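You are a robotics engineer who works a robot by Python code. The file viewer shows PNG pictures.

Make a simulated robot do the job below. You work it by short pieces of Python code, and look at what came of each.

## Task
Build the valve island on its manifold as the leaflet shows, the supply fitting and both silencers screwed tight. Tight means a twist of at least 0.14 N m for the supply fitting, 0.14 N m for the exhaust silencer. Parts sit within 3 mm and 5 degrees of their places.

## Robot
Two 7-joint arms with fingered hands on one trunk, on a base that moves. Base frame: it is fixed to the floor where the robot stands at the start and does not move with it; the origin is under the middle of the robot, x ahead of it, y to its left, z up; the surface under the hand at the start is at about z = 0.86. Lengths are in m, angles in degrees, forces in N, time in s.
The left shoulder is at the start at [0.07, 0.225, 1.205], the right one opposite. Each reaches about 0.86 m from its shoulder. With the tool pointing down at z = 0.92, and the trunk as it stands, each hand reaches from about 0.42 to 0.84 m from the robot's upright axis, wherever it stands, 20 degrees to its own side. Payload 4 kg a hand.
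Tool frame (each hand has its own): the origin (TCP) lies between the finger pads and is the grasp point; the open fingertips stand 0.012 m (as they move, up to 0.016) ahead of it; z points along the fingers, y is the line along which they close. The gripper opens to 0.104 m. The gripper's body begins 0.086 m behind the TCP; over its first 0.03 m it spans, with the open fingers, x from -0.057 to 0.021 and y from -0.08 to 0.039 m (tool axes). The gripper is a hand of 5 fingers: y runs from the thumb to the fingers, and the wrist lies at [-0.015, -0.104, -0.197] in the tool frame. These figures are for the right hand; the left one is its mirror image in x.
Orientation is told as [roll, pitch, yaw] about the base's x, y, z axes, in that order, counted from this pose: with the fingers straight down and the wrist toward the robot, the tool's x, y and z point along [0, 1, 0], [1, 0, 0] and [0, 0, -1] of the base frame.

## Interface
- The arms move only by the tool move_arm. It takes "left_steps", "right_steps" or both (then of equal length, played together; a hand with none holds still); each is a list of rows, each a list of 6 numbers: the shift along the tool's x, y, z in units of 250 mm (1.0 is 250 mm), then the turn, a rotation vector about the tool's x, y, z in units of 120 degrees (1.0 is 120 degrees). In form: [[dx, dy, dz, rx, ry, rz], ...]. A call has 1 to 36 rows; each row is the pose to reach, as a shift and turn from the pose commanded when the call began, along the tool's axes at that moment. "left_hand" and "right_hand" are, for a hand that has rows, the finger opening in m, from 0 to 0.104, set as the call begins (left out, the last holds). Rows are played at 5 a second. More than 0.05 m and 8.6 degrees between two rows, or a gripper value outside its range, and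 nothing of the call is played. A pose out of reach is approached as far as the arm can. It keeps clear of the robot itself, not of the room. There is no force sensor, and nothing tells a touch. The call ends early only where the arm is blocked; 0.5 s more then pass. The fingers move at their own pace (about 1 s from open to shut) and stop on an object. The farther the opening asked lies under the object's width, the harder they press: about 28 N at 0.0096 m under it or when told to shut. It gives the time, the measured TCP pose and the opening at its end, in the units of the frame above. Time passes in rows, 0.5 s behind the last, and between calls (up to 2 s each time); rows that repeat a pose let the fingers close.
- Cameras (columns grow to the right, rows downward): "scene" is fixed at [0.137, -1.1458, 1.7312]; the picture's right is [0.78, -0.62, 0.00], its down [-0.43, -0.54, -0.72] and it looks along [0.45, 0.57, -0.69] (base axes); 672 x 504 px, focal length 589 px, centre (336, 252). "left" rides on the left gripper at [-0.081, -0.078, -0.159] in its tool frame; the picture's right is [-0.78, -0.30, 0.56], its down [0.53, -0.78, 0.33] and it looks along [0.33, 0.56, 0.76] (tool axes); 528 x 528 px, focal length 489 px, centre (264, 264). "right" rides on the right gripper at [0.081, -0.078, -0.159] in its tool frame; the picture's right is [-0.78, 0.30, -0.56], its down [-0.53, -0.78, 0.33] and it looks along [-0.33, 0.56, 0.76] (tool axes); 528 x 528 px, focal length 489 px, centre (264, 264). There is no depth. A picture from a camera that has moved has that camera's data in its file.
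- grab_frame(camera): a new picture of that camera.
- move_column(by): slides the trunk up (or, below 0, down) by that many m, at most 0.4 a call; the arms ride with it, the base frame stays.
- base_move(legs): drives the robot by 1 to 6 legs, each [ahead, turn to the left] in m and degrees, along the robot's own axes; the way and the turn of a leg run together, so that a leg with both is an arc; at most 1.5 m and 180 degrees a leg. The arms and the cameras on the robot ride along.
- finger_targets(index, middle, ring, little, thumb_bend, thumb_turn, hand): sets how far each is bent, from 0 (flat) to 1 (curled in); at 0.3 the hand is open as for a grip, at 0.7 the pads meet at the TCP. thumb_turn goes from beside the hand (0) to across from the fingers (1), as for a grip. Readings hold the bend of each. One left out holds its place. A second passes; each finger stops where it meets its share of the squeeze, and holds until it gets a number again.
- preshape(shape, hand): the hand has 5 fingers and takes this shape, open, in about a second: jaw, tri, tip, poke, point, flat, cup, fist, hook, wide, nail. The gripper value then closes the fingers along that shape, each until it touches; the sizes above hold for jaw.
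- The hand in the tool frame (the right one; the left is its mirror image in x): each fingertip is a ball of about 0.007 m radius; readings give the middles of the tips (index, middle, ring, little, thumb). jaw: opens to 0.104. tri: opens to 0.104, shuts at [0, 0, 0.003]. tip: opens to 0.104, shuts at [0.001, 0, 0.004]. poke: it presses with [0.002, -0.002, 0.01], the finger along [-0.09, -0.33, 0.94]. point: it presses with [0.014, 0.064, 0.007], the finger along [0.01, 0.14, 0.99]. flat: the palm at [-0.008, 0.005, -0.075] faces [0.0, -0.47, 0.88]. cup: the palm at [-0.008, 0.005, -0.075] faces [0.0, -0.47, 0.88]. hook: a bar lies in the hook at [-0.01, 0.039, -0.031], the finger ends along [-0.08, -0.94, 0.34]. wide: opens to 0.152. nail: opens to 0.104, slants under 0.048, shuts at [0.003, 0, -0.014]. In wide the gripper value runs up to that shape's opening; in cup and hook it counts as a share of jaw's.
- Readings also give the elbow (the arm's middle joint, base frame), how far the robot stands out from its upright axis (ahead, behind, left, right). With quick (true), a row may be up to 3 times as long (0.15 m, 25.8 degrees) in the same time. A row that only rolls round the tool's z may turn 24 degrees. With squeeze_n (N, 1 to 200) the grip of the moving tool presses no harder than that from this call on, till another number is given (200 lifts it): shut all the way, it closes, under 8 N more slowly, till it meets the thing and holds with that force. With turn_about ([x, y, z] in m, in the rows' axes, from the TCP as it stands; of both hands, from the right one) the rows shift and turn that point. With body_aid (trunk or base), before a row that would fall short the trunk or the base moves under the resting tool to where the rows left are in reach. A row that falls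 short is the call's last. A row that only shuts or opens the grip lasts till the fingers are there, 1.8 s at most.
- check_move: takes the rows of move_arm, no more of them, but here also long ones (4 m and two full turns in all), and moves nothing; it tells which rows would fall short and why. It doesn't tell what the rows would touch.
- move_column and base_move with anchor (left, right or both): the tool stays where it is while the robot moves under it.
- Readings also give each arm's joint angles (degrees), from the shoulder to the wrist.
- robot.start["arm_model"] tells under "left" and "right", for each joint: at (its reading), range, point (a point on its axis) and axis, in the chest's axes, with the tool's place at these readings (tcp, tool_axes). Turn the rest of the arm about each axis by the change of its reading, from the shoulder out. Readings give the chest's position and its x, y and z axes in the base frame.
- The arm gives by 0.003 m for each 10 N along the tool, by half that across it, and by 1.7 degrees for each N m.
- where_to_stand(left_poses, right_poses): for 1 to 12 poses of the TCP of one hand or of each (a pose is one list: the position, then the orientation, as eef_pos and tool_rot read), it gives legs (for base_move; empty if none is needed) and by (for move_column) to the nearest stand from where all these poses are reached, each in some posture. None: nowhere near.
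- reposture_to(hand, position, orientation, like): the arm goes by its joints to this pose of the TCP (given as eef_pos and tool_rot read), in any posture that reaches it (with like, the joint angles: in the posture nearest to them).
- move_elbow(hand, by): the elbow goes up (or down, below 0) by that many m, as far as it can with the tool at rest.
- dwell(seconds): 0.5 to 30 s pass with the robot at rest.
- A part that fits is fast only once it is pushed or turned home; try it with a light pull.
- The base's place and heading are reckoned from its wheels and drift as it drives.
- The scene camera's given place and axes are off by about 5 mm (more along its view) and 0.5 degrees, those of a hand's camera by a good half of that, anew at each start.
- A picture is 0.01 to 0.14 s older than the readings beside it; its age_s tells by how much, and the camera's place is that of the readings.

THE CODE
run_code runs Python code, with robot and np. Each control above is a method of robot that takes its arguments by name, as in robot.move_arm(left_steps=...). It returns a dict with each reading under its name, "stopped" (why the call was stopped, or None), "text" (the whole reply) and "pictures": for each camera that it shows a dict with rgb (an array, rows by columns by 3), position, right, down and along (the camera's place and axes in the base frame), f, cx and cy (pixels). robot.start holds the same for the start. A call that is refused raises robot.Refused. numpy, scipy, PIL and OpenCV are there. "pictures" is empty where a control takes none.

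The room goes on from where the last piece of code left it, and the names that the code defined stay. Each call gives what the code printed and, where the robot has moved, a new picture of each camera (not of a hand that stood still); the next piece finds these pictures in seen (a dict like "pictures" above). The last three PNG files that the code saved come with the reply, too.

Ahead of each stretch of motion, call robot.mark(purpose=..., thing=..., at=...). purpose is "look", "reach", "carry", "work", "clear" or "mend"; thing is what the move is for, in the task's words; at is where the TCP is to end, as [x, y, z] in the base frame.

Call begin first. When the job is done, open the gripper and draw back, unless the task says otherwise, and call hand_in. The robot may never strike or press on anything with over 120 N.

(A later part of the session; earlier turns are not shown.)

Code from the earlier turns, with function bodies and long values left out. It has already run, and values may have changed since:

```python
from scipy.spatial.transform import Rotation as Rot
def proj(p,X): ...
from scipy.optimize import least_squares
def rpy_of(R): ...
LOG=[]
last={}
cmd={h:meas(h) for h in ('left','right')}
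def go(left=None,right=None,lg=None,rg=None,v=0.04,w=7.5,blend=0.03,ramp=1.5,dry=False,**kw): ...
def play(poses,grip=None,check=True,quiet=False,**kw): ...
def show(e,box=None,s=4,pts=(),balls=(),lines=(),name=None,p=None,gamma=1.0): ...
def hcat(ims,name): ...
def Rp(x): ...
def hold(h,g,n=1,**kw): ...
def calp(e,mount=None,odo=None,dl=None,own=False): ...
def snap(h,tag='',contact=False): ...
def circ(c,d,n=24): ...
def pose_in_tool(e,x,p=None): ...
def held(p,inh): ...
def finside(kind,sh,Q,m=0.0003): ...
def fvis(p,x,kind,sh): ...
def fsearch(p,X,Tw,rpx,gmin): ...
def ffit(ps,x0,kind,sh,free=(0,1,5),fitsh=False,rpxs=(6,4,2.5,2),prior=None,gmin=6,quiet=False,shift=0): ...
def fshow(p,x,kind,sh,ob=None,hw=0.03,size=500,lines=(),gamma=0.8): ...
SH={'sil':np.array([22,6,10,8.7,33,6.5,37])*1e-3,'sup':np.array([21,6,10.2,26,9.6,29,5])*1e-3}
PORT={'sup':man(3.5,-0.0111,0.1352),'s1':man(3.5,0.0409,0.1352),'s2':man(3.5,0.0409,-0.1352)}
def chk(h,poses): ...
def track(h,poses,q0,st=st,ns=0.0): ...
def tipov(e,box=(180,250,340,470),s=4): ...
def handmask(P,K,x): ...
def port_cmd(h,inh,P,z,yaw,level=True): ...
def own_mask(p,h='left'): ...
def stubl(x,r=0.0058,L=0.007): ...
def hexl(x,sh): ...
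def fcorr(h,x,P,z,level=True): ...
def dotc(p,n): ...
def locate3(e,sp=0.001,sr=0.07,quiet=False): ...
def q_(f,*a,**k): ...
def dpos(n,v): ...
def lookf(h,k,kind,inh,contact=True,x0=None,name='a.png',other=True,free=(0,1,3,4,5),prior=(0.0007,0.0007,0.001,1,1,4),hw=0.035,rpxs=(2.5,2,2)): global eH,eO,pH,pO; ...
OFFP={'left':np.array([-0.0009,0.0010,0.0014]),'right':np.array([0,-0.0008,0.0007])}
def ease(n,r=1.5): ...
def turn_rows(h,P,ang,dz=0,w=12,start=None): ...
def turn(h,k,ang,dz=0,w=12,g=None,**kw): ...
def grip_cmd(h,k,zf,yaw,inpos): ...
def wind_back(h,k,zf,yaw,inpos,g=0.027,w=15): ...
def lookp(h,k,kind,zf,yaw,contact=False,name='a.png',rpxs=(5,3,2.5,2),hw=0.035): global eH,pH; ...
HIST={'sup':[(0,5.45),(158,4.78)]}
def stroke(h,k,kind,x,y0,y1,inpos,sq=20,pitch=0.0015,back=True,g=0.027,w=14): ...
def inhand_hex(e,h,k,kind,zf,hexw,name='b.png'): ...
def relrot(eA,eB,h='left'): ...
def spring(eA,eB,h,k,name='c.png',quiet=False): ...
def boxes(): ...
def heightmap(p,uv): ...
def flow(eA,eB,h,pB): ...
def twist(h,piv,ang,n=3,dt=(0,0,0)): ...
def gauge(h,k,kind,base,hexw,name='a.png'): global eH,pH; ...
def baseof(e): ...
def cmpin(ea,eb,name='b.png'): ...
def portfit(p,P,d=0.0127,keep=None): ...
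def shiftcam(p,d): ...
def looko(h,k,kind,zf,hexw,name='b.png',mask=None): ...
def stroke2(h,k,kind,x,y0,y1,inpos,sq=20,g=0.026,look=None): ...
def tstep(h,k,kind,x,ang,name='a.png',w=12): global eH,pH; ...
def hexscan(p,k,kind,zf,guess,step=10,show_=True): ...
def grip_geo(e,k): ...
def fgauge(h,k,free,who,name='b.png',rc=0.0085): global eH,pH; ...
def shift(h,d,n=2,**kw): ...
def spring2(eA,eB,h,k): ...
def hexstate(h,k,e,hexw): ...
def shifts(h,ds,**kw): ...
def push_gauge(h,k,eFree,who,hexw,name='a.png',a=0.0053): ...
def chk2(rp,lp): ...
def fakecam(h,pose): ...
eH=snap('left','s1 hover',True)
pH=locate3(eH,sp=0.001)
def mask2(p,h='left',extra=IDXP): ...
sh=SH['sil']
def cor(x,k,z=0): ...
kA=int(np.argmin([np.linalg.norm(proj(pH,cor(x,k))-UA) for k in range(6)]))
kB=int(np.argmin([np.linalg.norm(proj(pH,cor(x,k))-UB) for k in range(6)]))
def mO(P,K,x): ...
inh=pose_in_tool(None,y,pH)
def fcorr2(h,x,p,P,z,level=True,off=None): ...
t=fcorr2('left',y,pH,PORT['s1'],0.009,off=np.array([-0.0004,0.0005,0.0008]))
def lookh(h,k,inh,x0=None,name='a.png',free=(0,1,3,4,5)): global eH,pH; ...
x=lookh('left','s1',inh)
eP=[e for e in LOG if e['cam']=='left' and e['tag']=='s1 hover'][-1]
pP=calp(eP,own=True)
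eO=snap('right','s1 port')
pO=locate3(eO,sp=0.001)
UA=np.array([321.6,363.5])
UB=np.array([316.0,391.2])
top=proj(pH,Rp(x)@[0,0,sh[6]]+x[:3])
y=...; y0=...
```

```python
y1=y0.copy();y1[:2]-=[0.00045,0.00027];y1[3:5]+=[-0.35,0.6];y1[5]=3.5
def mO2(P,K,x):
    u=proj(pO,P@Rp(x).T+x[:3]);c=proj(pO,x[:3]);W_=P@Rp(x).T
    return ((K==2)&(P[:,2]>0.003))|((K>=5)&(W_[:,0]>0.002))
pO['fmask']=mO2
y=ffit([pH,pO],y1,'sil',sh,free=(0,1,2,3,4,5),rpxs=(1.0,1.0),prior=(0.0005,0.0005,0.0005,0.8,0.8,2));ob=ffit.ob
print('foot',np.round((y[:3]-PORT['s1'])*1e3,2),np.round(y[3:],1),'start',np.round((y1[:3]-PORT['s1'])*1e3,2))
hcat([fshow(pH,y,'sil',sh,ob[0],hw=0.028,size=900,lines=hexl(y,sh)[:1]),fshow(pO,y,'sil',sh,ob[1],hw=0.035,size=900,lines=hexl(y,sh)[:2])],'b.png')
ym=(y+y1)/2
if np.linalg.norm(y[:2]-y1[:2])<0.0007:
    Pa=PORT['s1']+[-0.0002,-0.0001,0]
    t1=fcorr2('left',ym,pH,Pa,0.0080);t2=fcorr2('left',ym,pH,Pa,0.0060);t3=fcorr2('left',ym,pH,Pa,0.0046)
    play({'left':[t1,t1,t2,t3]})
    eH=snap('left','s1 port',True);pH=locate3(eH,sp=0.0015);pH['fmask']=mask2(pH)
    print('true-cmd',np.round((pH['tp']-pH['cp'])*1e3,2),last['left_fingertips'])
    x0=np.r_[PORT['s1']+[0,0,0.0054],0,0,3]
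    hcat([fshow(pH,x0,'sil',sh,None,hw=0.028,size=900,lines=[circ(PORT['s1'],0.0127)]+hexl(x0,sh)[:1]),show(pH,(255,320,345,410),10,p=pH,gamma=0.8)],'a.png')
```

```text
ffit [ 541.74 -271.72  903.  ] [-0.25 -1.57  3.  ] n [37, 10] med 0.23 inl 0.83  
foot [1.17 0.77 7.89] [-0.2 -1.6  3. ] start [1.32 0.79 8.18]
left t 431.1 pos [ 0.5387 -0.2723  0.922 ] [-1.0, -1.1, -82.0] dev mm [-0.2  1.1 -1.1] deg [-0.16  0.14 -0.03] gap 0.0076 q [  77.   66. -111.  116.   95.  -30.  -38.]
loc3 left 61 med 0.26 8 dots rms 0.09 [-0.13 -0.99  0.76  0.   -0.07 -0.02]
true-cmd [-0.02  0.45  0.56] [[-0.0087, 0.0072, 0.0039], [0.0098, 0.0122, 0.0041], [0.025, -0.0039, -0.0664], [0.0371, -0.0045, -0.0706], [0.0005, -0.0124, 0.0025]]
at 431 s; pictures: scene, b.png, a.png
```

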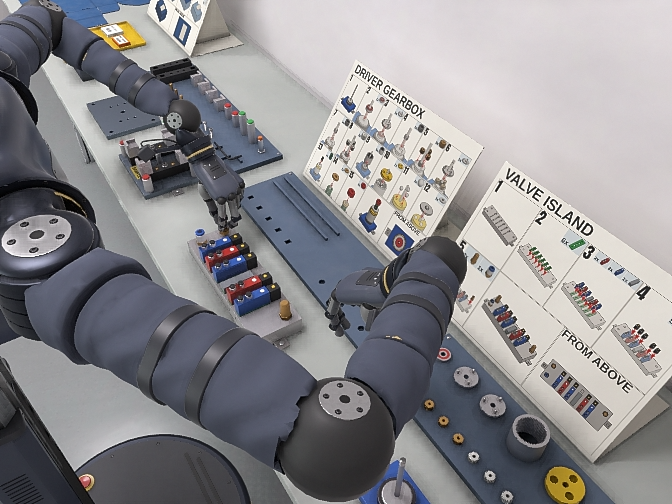

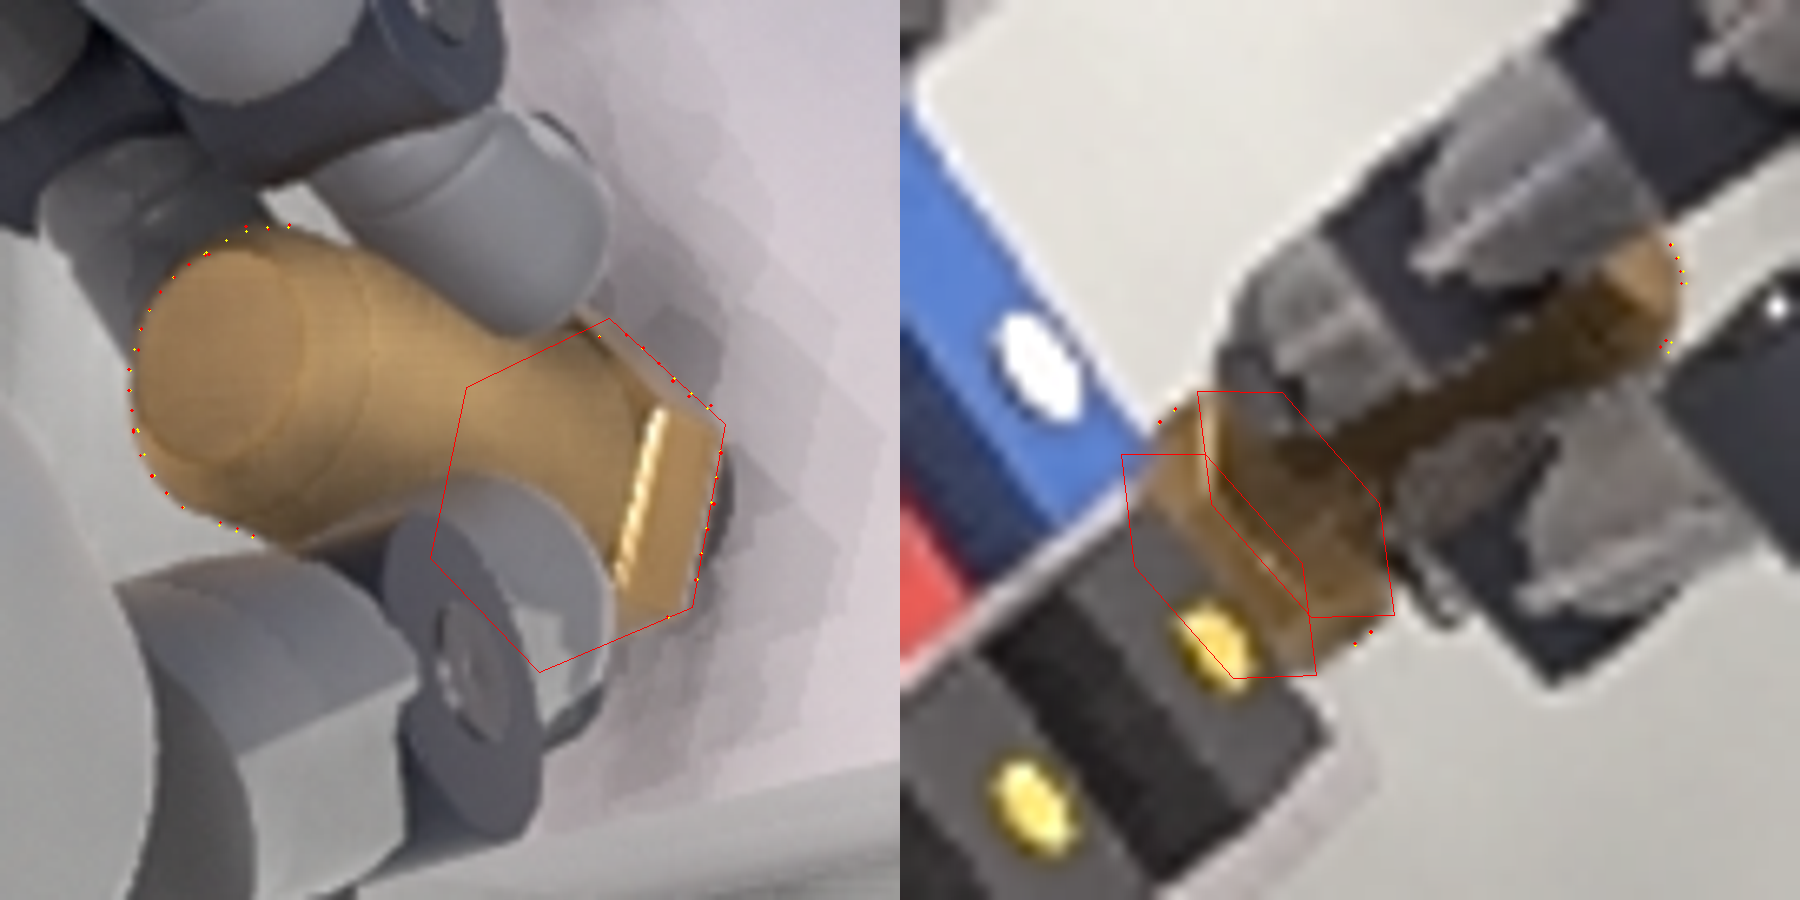

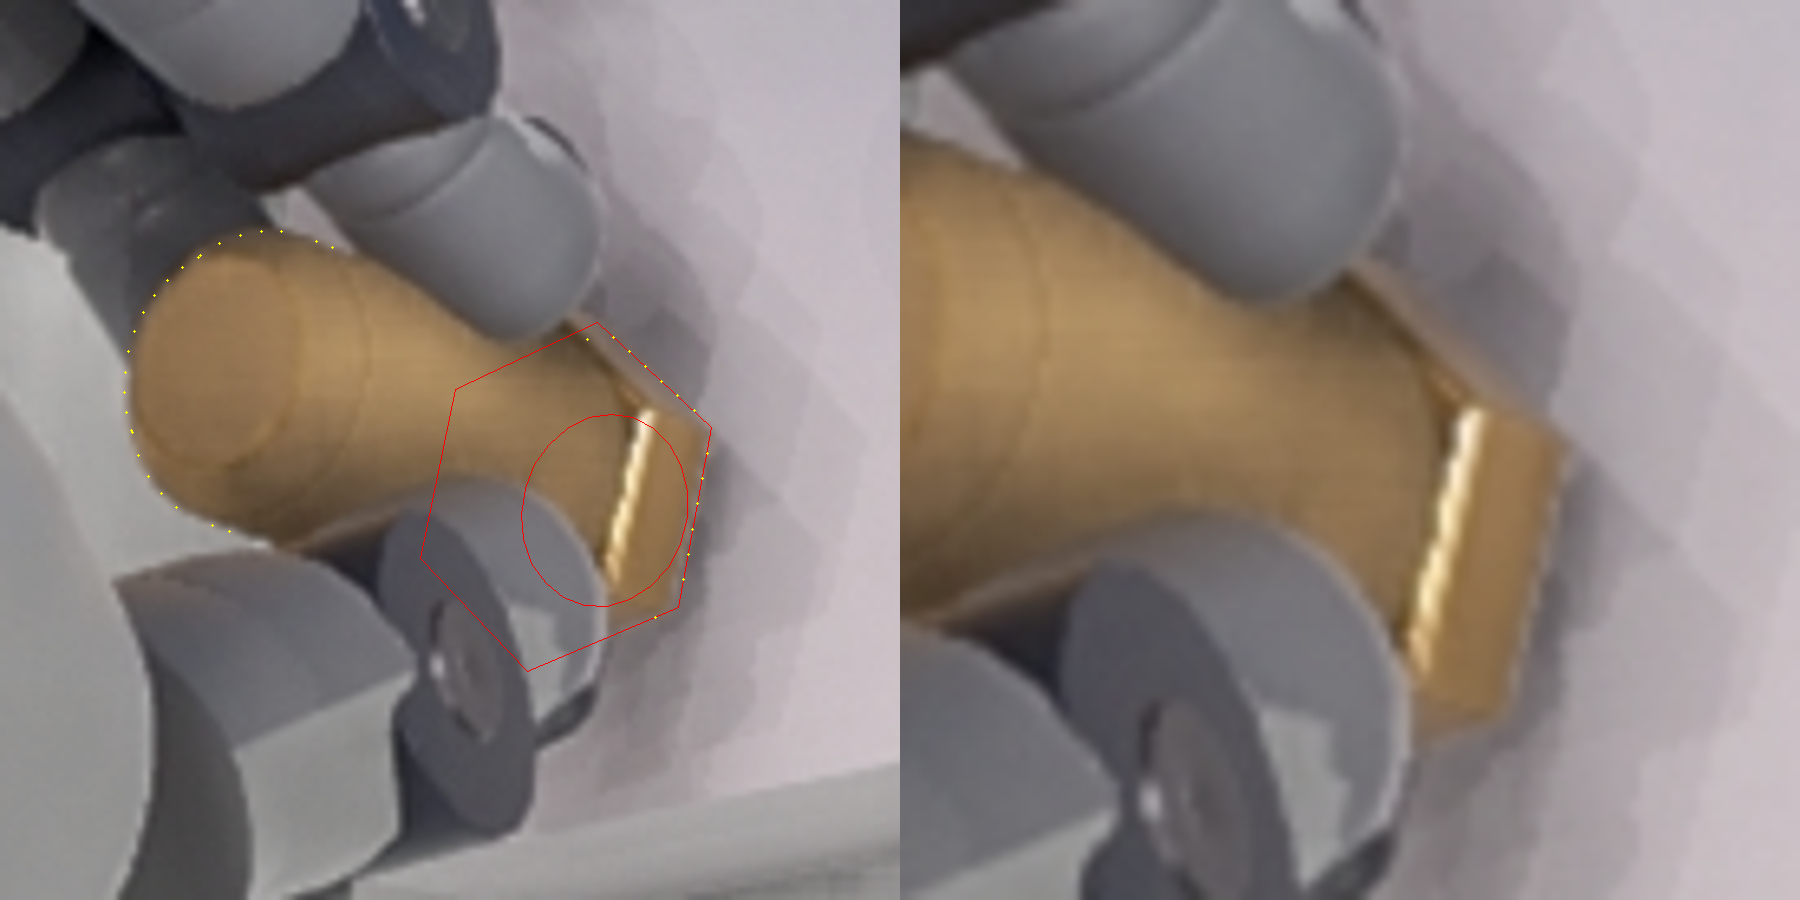

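```python
OFFP['left']=np.array([-0.0004,0.0008,0.0010])
robot.mark(purpose='work',thing='exhaust silencer (left)',at=[round(float(v),4) for v in cmd['left'][0]])
turn('left','s1',-166,dz=-0.0008-0.0005,w=14)
print(last['left_finger_gap'],last['left_fingertips'])
eE=snap('left','s1 end',True);pE=calp(eE);pE['fmask']=mask2(pE)
x0=np.r_[PORT['s1']+[0,0,0.0047],0,0,3-166]
eO=snap('right','s1 port');pO=locate3(eO,sp=0.001);eS=snap('scene','s')
hcat([fshow(pE,x0,'sil',sh,None,hw=0.035,size=800,lines=hexl(x0,sh)[:1]),fshow(pO,x0,'sil',sh,None,hw=0.035,size=800,lines=hexl(x0,sh)[:2])],'a.png')
```

```text
left t 434.4 pos [ 0.5437 -0.2726  0.9233] [-0.7, -0.8, 111.9] dev mm [0.7 0.1 1.5] deg [-0.2   0.07 -0.12] gap 0.0085 q [  85.   26. -118.  104.   89.  -98. -162.]
0.0085 [[-0.0078, 0.0084, 0.0035], [0.0081, 0.0125, 0.0026], [0.025, -0.0039, -0.0664], [0.0371, -0.0045, -0.0706], [0.0005, -0.0124, 0.0025]]
loc3 right 78 med 0.12 10 dots rms 0.06 [ 0.74  0.53 -0.19  0.07  0.02 -0.02]
at 434 s; pictures: scene, left, a.png
```

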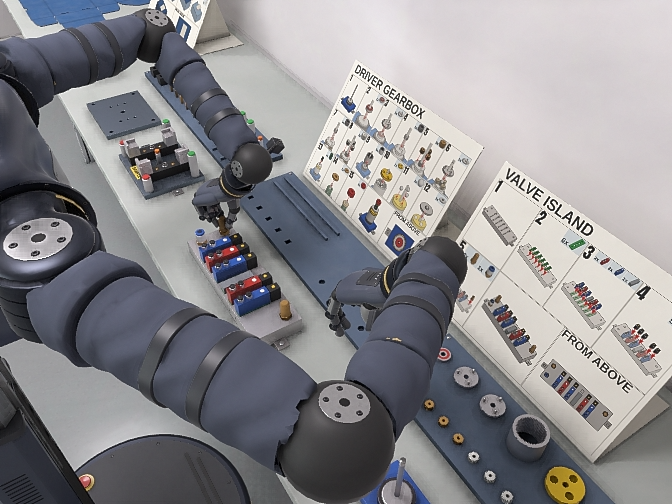

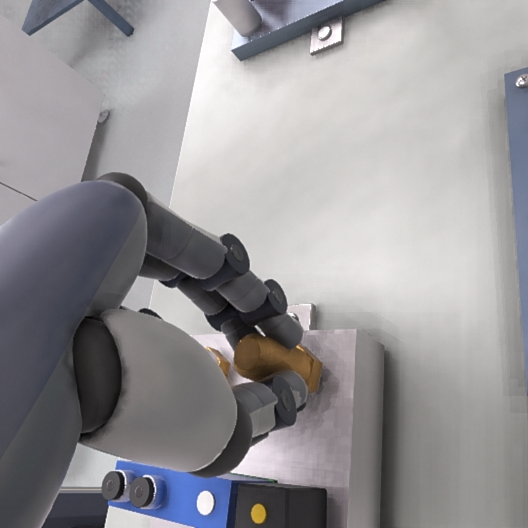

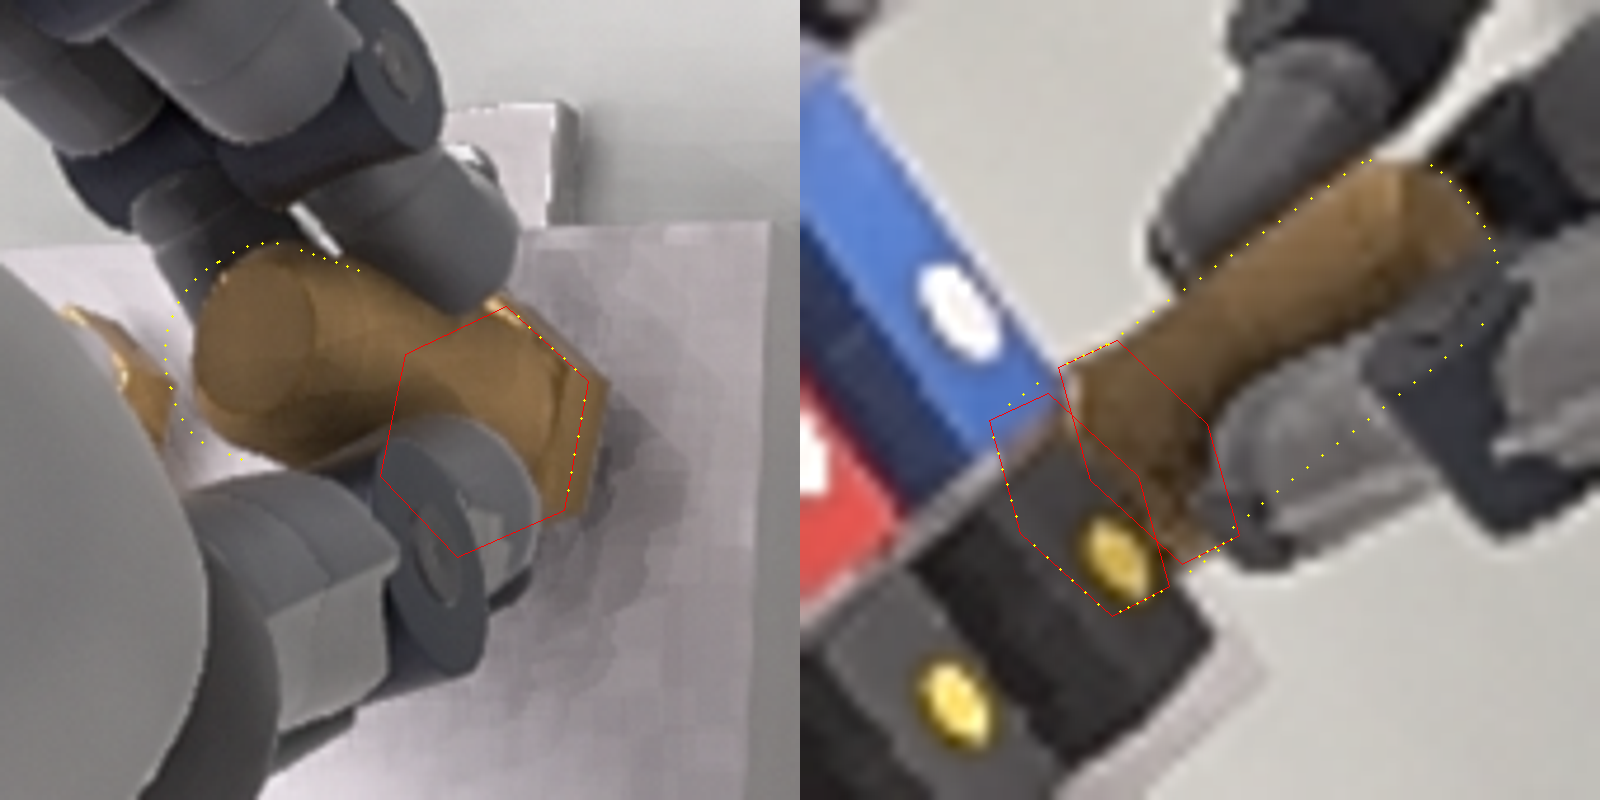

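```python
INS1=(0.0002,0.0012,0.0225)
wind_back('left','s1',0.0047,-72,INS1,g=0.027,w=18)
def lookp2(h,k,kind,zf,guess,name='a.png'):
    global eH,pH
    eH=snap(h,k+' port');pH=locate3(eH,sp=0.001);pH['fmask']=own_mask(pH,h)
    sc,y,ob=hexscan(pH,k,kind,zf,guess,show_=False);y[5]=guess+(y[5]-guess+30)%60-30
    x=ffit([pH],np.r_[PORT[k]+[0,0,zf],0,0,y[5]],kind,SH[kind],free=(2,5),rpxs=(3,2,2),quiet=True)
    x=ffit([pH],x,kind,SH[kind],free=(0,1,2,5),rpxs=(2,2),prior=(0.0002,0.0002,0.01,1,1,30),quiet=True);ob=ffit.ob[0]
    print('foot',np.round((x[:3]-PORT[k])*1e3,2),'hex %.1f (guess %.1f, score %.0f)'%(x[5],guess,sc),'in hand',np.round(pose_in_tool(None,x,pH)[0]*1e3,2),'true-cmd',np.round((pH['tp']-pH['cp'])*1e3,2))
    fshow(pH,x,kind,SH[kind],ob,hw=0.035,size=800,lines=hexl(x,SH[kind])[:1]).save(name);return x
xs1=lookp2('left','s1','sil',0.0047,3-166);HIST['s1']=[(0,5.4),(3-xs1[5],(xs1[2]-PORT['s1'][2])*1e3)];print(HIST['s1'])
```

```text
left t 438.3 pos [ 0.5415 -0.2728  0.9235] [0.1, -0.1, -72.0] dev mm [ 1.1 -0.6  2.2] deg [-0.06 -0.13  0.  ] gap 0.0267 q [  77.   67. -112.  120.   74.  -27.  -12.]
loc3 left 56 med 0.44 7 dots rms 0.08 [-0.15 -1.1  -0.12 -0.01 -0.05  0.01]
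foot [ 0.02 -0.03  4.47] hex -164.9 (guess -163.0, score 18) in hand [ 0.26  0.23 22.88] true-cmd [-0.22 -0.14  1.15]
[(0, 5.4), (np.float64(167.89032962392653), np.float64(4.4739628938600395))]
at 438 s; pictures: scene, left, a.png
```

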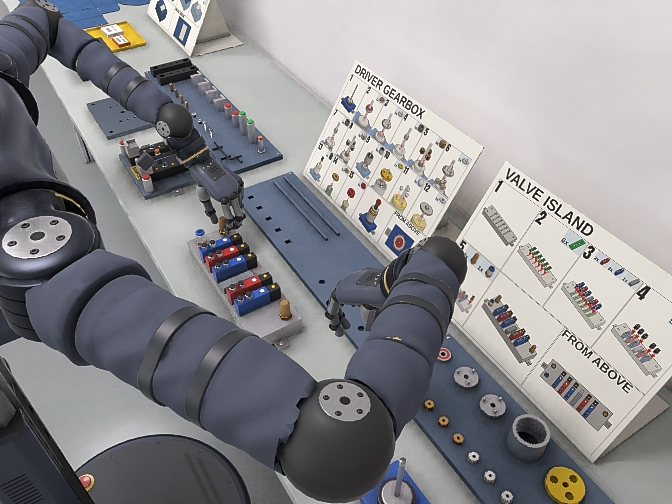

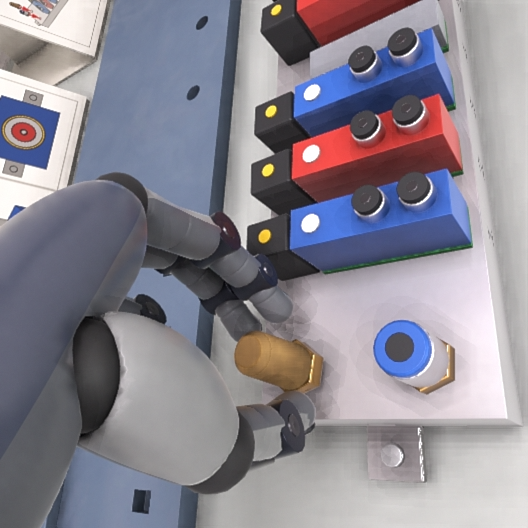

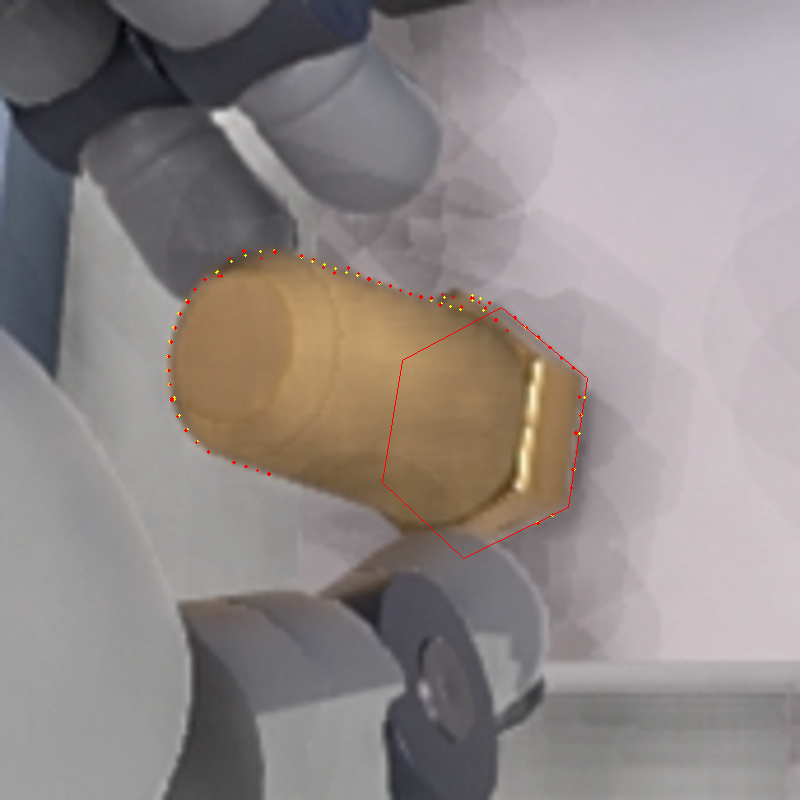

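```python
def stroke3(h,k,x,y0,y1,inpos,sq=20,g=0.027):
    ya=rpy_of(cmd[h][1])[2];ang=-((ya-y1)%360);dz=0.00175*ang/360
    hold(h,0,n=1,squeeze_n=sq,quiet=True)
    turn(h,k,ang,dz=dz-0.0005,w=14,quiet=True)
    print('   gap',last[h+'_finger_gap'],'tips',last[h+'_fingertips'][0],last[h+'_fingertips'][1],last[h+'_fingertips'][4])
    zf=max(0.0003,x[2]-PORT[k][2]+dz)
    wind_back(h,k,zf,y0,inpos,g=g,w=18)
    y=lookp2(h,k,'sil',zf,x[5]+ang);HIST[k].append((HIST[k][-1][0]+x[5]-y[5],(y[2]-PORT[k][2])*1e3));return y
INS1=(0.0002,0.0016,0.0222)
for j in range(2):
    xp=xs1;xs1=stroke3('left','s1',xs1,-72,-250,INS1)
    if abs(xs1[5]-xp[5]+178)>18 or not 0.0004<xp[2]-xs1[2]<0.0014: print('odd');break
print(np.round(HIST['s1'],2))
```

```text
gap 0.0083 tips [-0.0085, 0.0092, 0.0045] [0.0099, 0.0107, 0.0042] [-0.0009, -0.0121, 0.003]
left t 447.1 pos [ 0.5399 -0.2708  0.9208] [-0.1, -0.2, -72.1] dev mm [-0.4  1.   0.9] deg [-0.22  0.03 -0.1 ] gap 0.0274 q [  77.   67. -114.  120.   75.  -26.  -13.]
loc3 left 57 med 0.45 6 dots rms 0.09 [ 0.17 -0.74 -0.25 -0.04 -0.07 -0.03]
foot [ 0.05 -0.08  3.76] hex -337.7 (guess -342.9, score 15) in hand [-0.06  1.23 21.81] true-cmd [0.   0.52 0.75]
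   gap 0.0105 tips [-0.0092, 0.0115, 0.0051] [0.0087, 0.012, 0.0031] [-0.0005, -0.0117, 0.0017]
left t 455.8 pos [ 0.5401 -0.2715  0.9186] [-0.1, 0.0, -72.4] dev mm [-0.2  0.3 -0.6] deg [-0.03  0.1  -0.4 ] gap 0.0296 q [  78.   66. -115.  119.   75.  -25.  -13.]
loc3 left 59 med 0.49 6 dots rms 0.06 [-0.33 -0.86  0.46 -0.04 -0.04 -0.02]
foot [ 0.11 -0.07  2.98] hex -515.9 (guess -515.7, score 19) in hand [ 0.54  1.09 22.52] true-cmd [-0.45  0.19  1.4 ]
[[  0.     5.4 ]
 [167.89   4.47]
 [340.65   3.76]
 [518.93   2.98]]
at 456 s; pictures: scene, a.png
```

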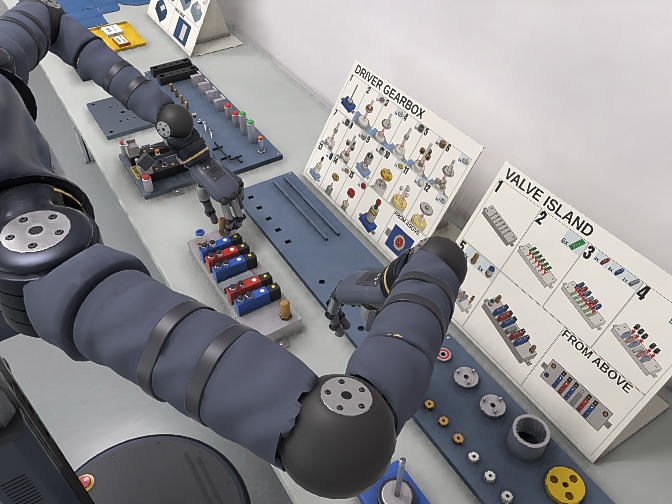

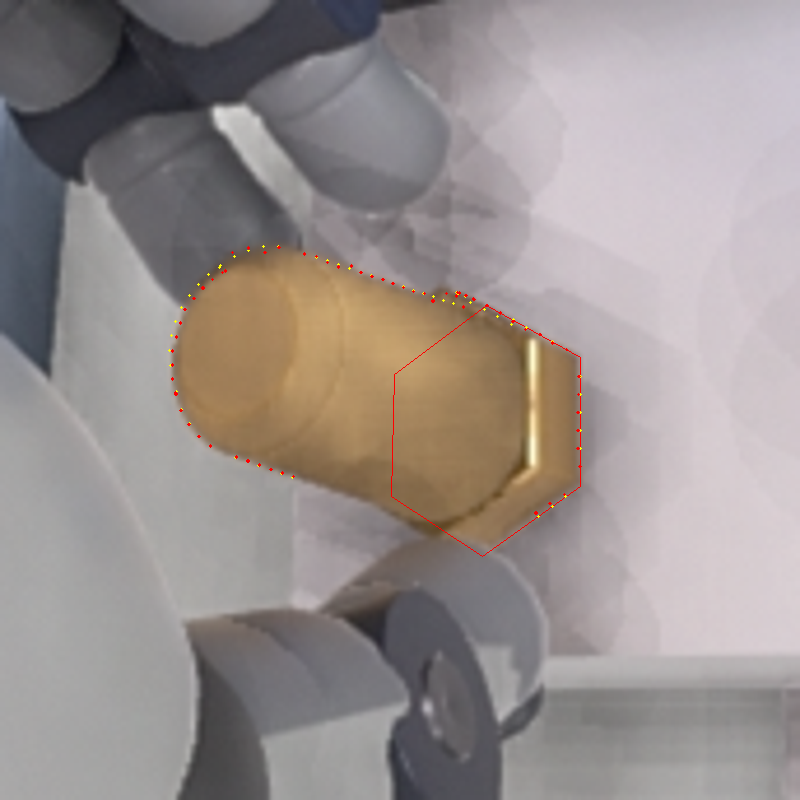

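```python
for j in range(2):
    xp=xs1;xs1=stroke3('left','s1',xs1,-64,-250,INS1)
    if abs(xs1[5]-xp[5]+182)>20 or not 0.0004<xp[2]-xs1[2]<0.0014: print('odd');break
print(np.round(HIST['s1'],2))
```

```text
gap 0.0104 tips [-0.0084, 0.0089, 0.0043] [0.0096, 0.012, 0.0038] [-0.0017, -0.0122, 0.002]
CHECK: left hand would fall short: row 12, 13 (row 12: joint 3, 7 at its end (1 is at the shoulder); short by 0.002 m and 155.0 degrees; another posture of the arm reaches the last pose; with body_aid the robot looks for a place from which the rows are in reach)
left fingertips at the last pose, as now bent (base frame): [[0.536, -0.283, 0.915], [0.554, -0.278, 0.916], [0.561, -0.257, 0.985], [0.571, -0.25, 0.989], [0.534, -0.261, 0.917]]
Traceback (most recent call last):
  File "code213", line 3, in <module>
    xp=xs1;xs1=stroke3('left','s1',xs1,-64,-250,INS1)
               ~~~~~~~^^^^^^^^^^^^^^^^^^^^^^^^^^^^^^^
  File "code212", line 8, in stroke3
    wind_back(h,k,zf,y0,inpos,g=g,w=18)
    ~~~~~~~~~^^^^^^^^^^^^^^^^^^^^^^^^^^
  File "code140", line 9, in wind_back
    return play({h:out},{h:g})
  File "code10", line 6, in play
    if 'every row is in reach' not in c['text']: print('CHECK:',c['text']); raise RuntimeError('check')
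                                                                            ^^^^^^^^^^^^^^^^^^^^^^^^^^^
RuntimeError: check
at 461 s; pictures: scene, left
```

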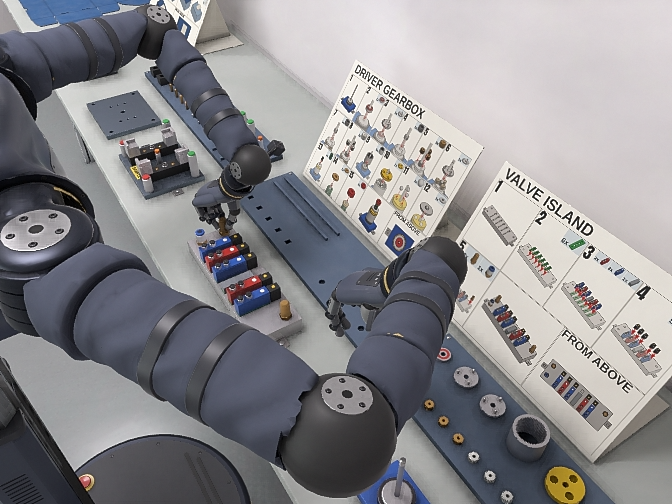

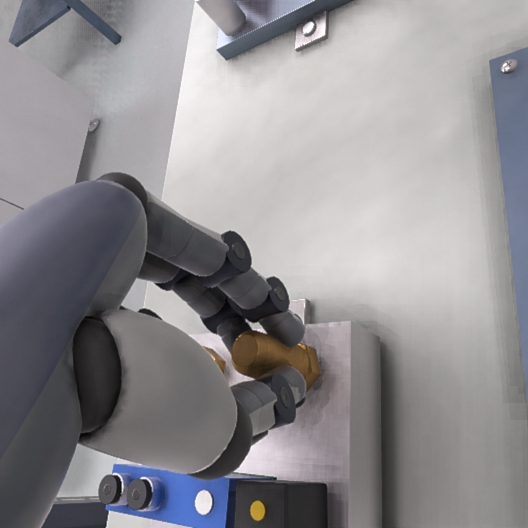

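```python
zf=xs1[2]-PORT['s1'][2]-0.00175*178/360
wind_back('left','s1',zf,-72,INS1,g=0.027,w=18)
xp=xs1;xs1=lookp2('left','s1','sil',zf,xp[5]-178);HIST['s1'].append((HIST['s1'][-1][0]+xp[5]-xs1[5],(xs1[2]-PORT['s1'][2])*1e3))
if abs(xs1[5]-xp[5]+178)<18 and 0.0004<xp[2]-xs1[2]<0.0014:
    xs1=stroke3('left','s1',xs1,-72,-250,INS1)
print(np.round(HIST['s1'],2))
```

```text
left t 464.9 pos [ 0.5405 -0.2721  0.9205] [-0.3, -0.3, -72.1] dev mm [ 0.2 -0.3  2.1] deg [-0.38  0.19 -0.1 ] gap 0.027 q [  79.   66. -116.  119.   75.  -24.  -13.]
loc3 left 57 med 0.35 6 dots rms 0.08 [-0.46 -1.   -0.21  0.   -0.04 -0.04]
foot [ 0.09 -0.05  2.04] hex -680.4 (guess -693.9, score 17) in hand [ 0.91  0.79 22.27] true-cmd [-0.68 -0.08  1.  ]
   gap 0.0087 tips [-0.0072, 0.0113, 0.0033] [0.0074, 0.0138, 0.0039] [-0.001, -0.0113, 0.0025]
left t 473.9 pos [ 0.5406 -0.2712  0.9183] [-0.2, -0.1, -72.1] dev mm [0.3 0.6 0.8] deg [-0.16  0.16 -0.1 ] gap 0.0273 q [  78.   66. -115.  119.   74.  -25.  -13.]
loc3 left 59 med 0.49 6 dots rms 0.10 [-0.39 -1.13 -0.09  0.07 -0.09 -0.15]
foot [ 0.02 -0.08  1.16] hex -855.8 (guess -858.4, score 17) in hand [ 0.62  0.98 22.1 ] true-cmd [-0.54  0.01  0.89]
[[  0.     5.4 ]
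 [167.89   4.47]
 [340.65   3.76]
 [518.93   2.98]
 [683.43   2.04]
 [858.79   1.16]]
at 474 s; pictures: scene, left, a.png
```

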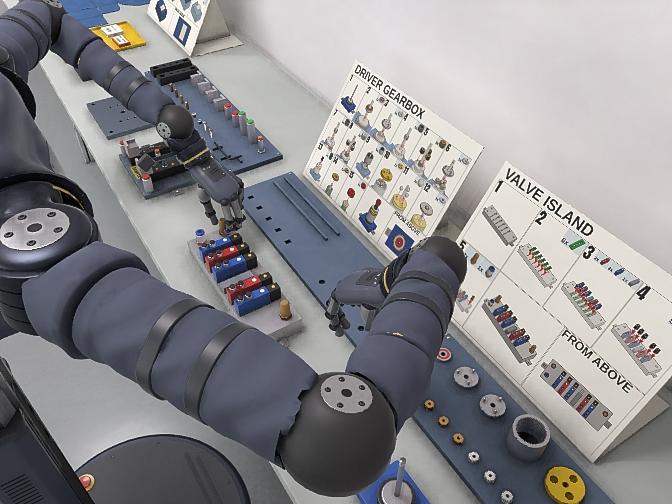

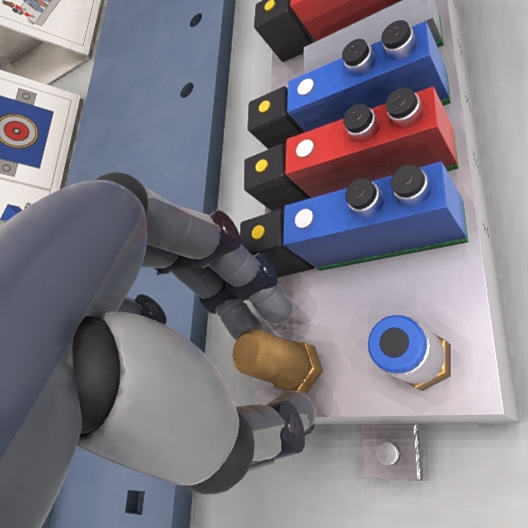

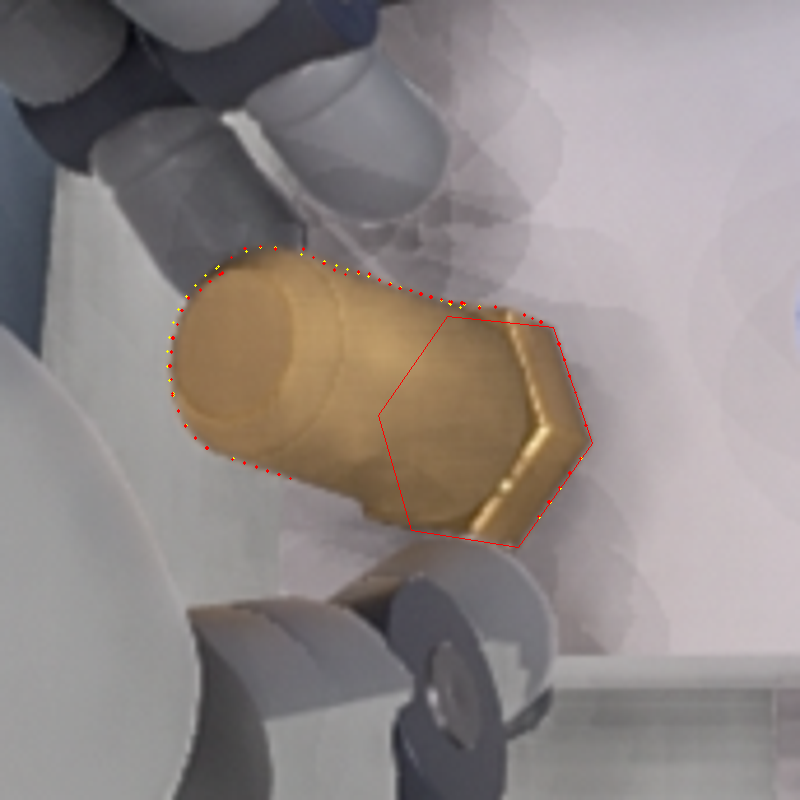

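```python
xs1=stroke3('left','s1',xs1,-72,-250,(0.0,0.0016,0.0212))
print(np.round(HIST['s1'],2))
```

```text
gap 0.0087 tips [-0.0083, 0.0112, 0.0029] [0.0087, 0.0131, 0.003] [-0.0003, -0.0107, 0.0031]
left t 482.7 pos [ 0.5403 -0.2709  0.9174] [-0.1, -0.3, -72.2] dev mm [-0.2  0.9  1.8] deg [-0.32  0.   -0.2 ] gap 0.028 q [  81.   66. -119.  119.   75.  -24.  -12.]
loc3 left 56 med 0.49 6 dots rms 0.07 [ 0.12 -1.19  0.52 -0.01 -0.07 -0.12]
foot [ 0.11 -0.1   0.42] hex -1030.9 (guess -1033.8, score 18) in hand [ 0.16  0.76 21.9 ] true-cmd [-0.2  -0.04  1.82]
[[   0.      5.4 ]
 [ 167.89    4.47]
 [ 340.65    3.76]
 [ 518.93    2.98]
 [ 683.43    2.04]
 [ 858.79    1.16]
 [1033.85    0.42]]
at 483 s; pictures: scene, a.png
```

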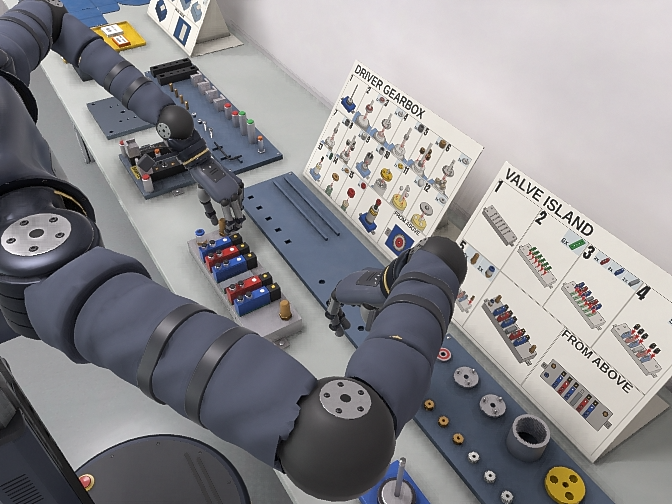

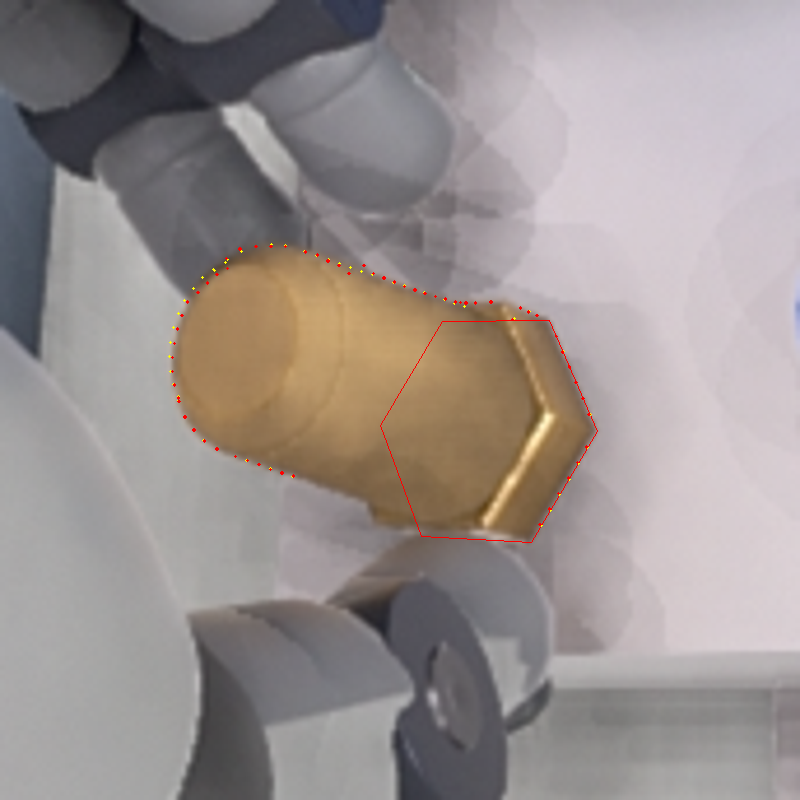

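```python
hold('left',0,n=1,squeeze_n=20,quiet=True)
def tstep2(h,k,kind,x,ang,guess,w=12,name='a.png'):
    global eH,pH
    turn(h,k,ang,dz=0.00175*ang/360,w=w,quiet=True)
    eH=snap(h,k+' tight',True);pH=locate3(eH,sp=0.002,sr=0.1);pH['fmask']=mask2(pH)
    sc,y,ob=hexscan(pH,k,kind,0.0003,guess,show_=False);y[5]=guess+(y[5]-guess+30)%60-30
    print('hand %.1f hex %.1f moved %.1f of %.1f score %.1f'%(rpy_of(eH['cR'])[2],y[5],y[5]-x[5],ang,sc),np.round((y[:2]-PORT[k][:2])*1e3,2),last[h+'_finger_gap'],np.round(eH['tips'][[0,1,4]]*1e3,1).tolist());grip_geo(eH,k)
    fshow(pH,y,kind,SH[kind],ob,hw=0.035,size=800,lines=hexl(y,SH[kind])[:1]).save(name);return y
xs1=tstep2('left','s1','sil',xs1,-42,xs1[5]-36,w=14)
```

```text
loc3 left 42 med 0.40 6 dots rms 0.11 [-0.47 -1.05  0.04 -0.16 -0.11  0.2 ]
hand -114.0 hex -1057.4 moved -26.6 of -42.0 score 12.5 [ 0.11 -0.2 ] 0.0115 [[-7.8, 12.0, 3.5], [9.4, 12.5, 2.9], [-3.0, -11.2, 1.6]]
  centre [-0.5  1.1 21.4] angles [124.  49. 258.] dist [13.1 15.1 12.6] true-cmd tool [-0.27 -0.19 -1.11] rot [-0.32  0.07  0.17]
at 486 s; pictures: scene, left, a.png
```

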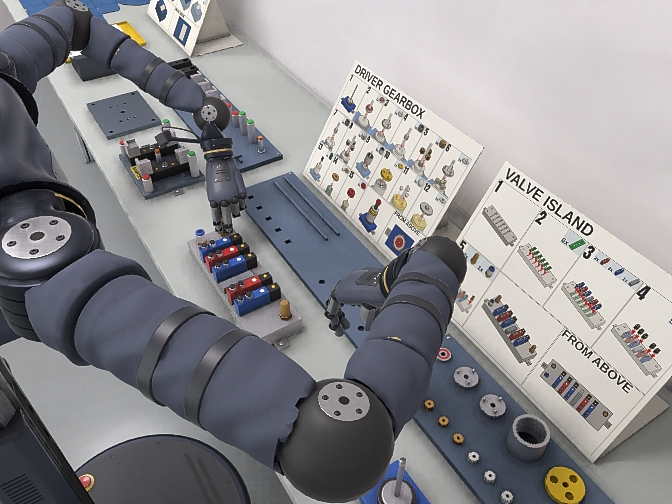

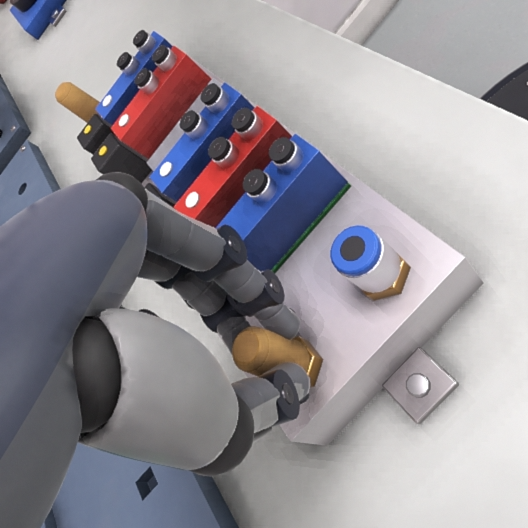

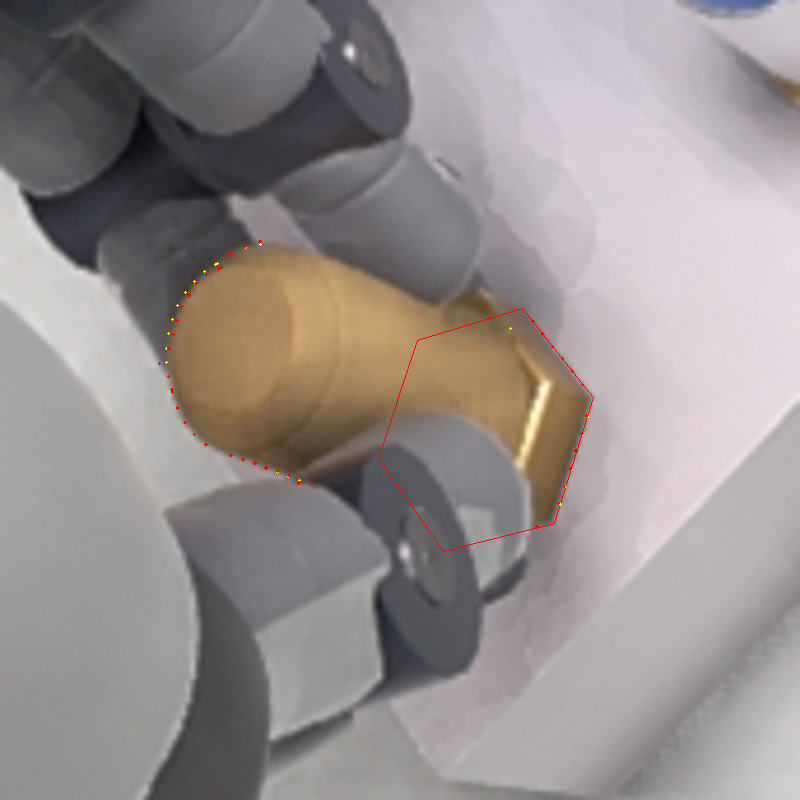

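```python
def wind_back2(h,k,zf,yaw,inpos,g=0.027,w=15,**kw):
    t=grip_cmd(h,k,zf,yaw,inpos);s0=cmd[h];y0=rpy_of(s0[1])[2];ang=(yaw-y0)%360
    rows=turn_rows(h,PORT[k],ang,0,w);eP=t[0]-rows[-1][0];eR=Rot.from_matrix(rows[-1][1].T@t[1]).as_rotvec();n=len(rows);eT=rows[-1][1].T@eP
    out=[s0]+[(p_+R_@eT*min(1,(j+1)/n*1.5),R_@Rot.from_rotvec(eR*(j+1)/n).as_matrix()) for j,(p_,R_) in enumerate(rows)]
    return play({h:out},{h:g},**kw)
wind_back2('left','s1',0.0,-70,(-0.0040,0.0015,0.0185),g=0.028,w=16,squeeze_n=200)
xs1=lookp2('left','s1','sil',0.0003,xs1[5],name='a.png');eF=eH;grip_geo(eF,'s1');print(np.round(eF['tips'][[0,1,4]]*1e3,1).tolist())
```

```text
left t 488.0 pos [ 0.5449 -0.27    0.9138] [0.2, 0.1, -70.0] dev mm [0.7 0.5 1.2] deg [ 0.16 -0.15 -0.  ] gap 0.0281 q [  82.   65. -120.  119.   71.  -23.   -7.]
loc3 left 59 med 0.52 6 dots rms 0.10 [ 0.44  0.02  0.25 -0.07 -0.06 -0.03]
foot [ 0.08 -0.05  0.29] hex -1057.9 (guess -1057.4, score 21) in hand [-4.78  1.59 18.51] true-cmd [0.33 1.09 1.31]
  centre [-4.9  1.4 18.7] angles [101.  55. 282.] dist [18.8 23.6 23.6] true-cmd tool [ 0.75 -0.84 -1.2 ] rot [-0.04 -0.24 -0.08]
[[-8.5, 19.9, 3.8], [8.7, 20.7, 3.9], [0.1, -21.6, 3.0]]
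at 488 s; pictures: scene, left, a.png
```

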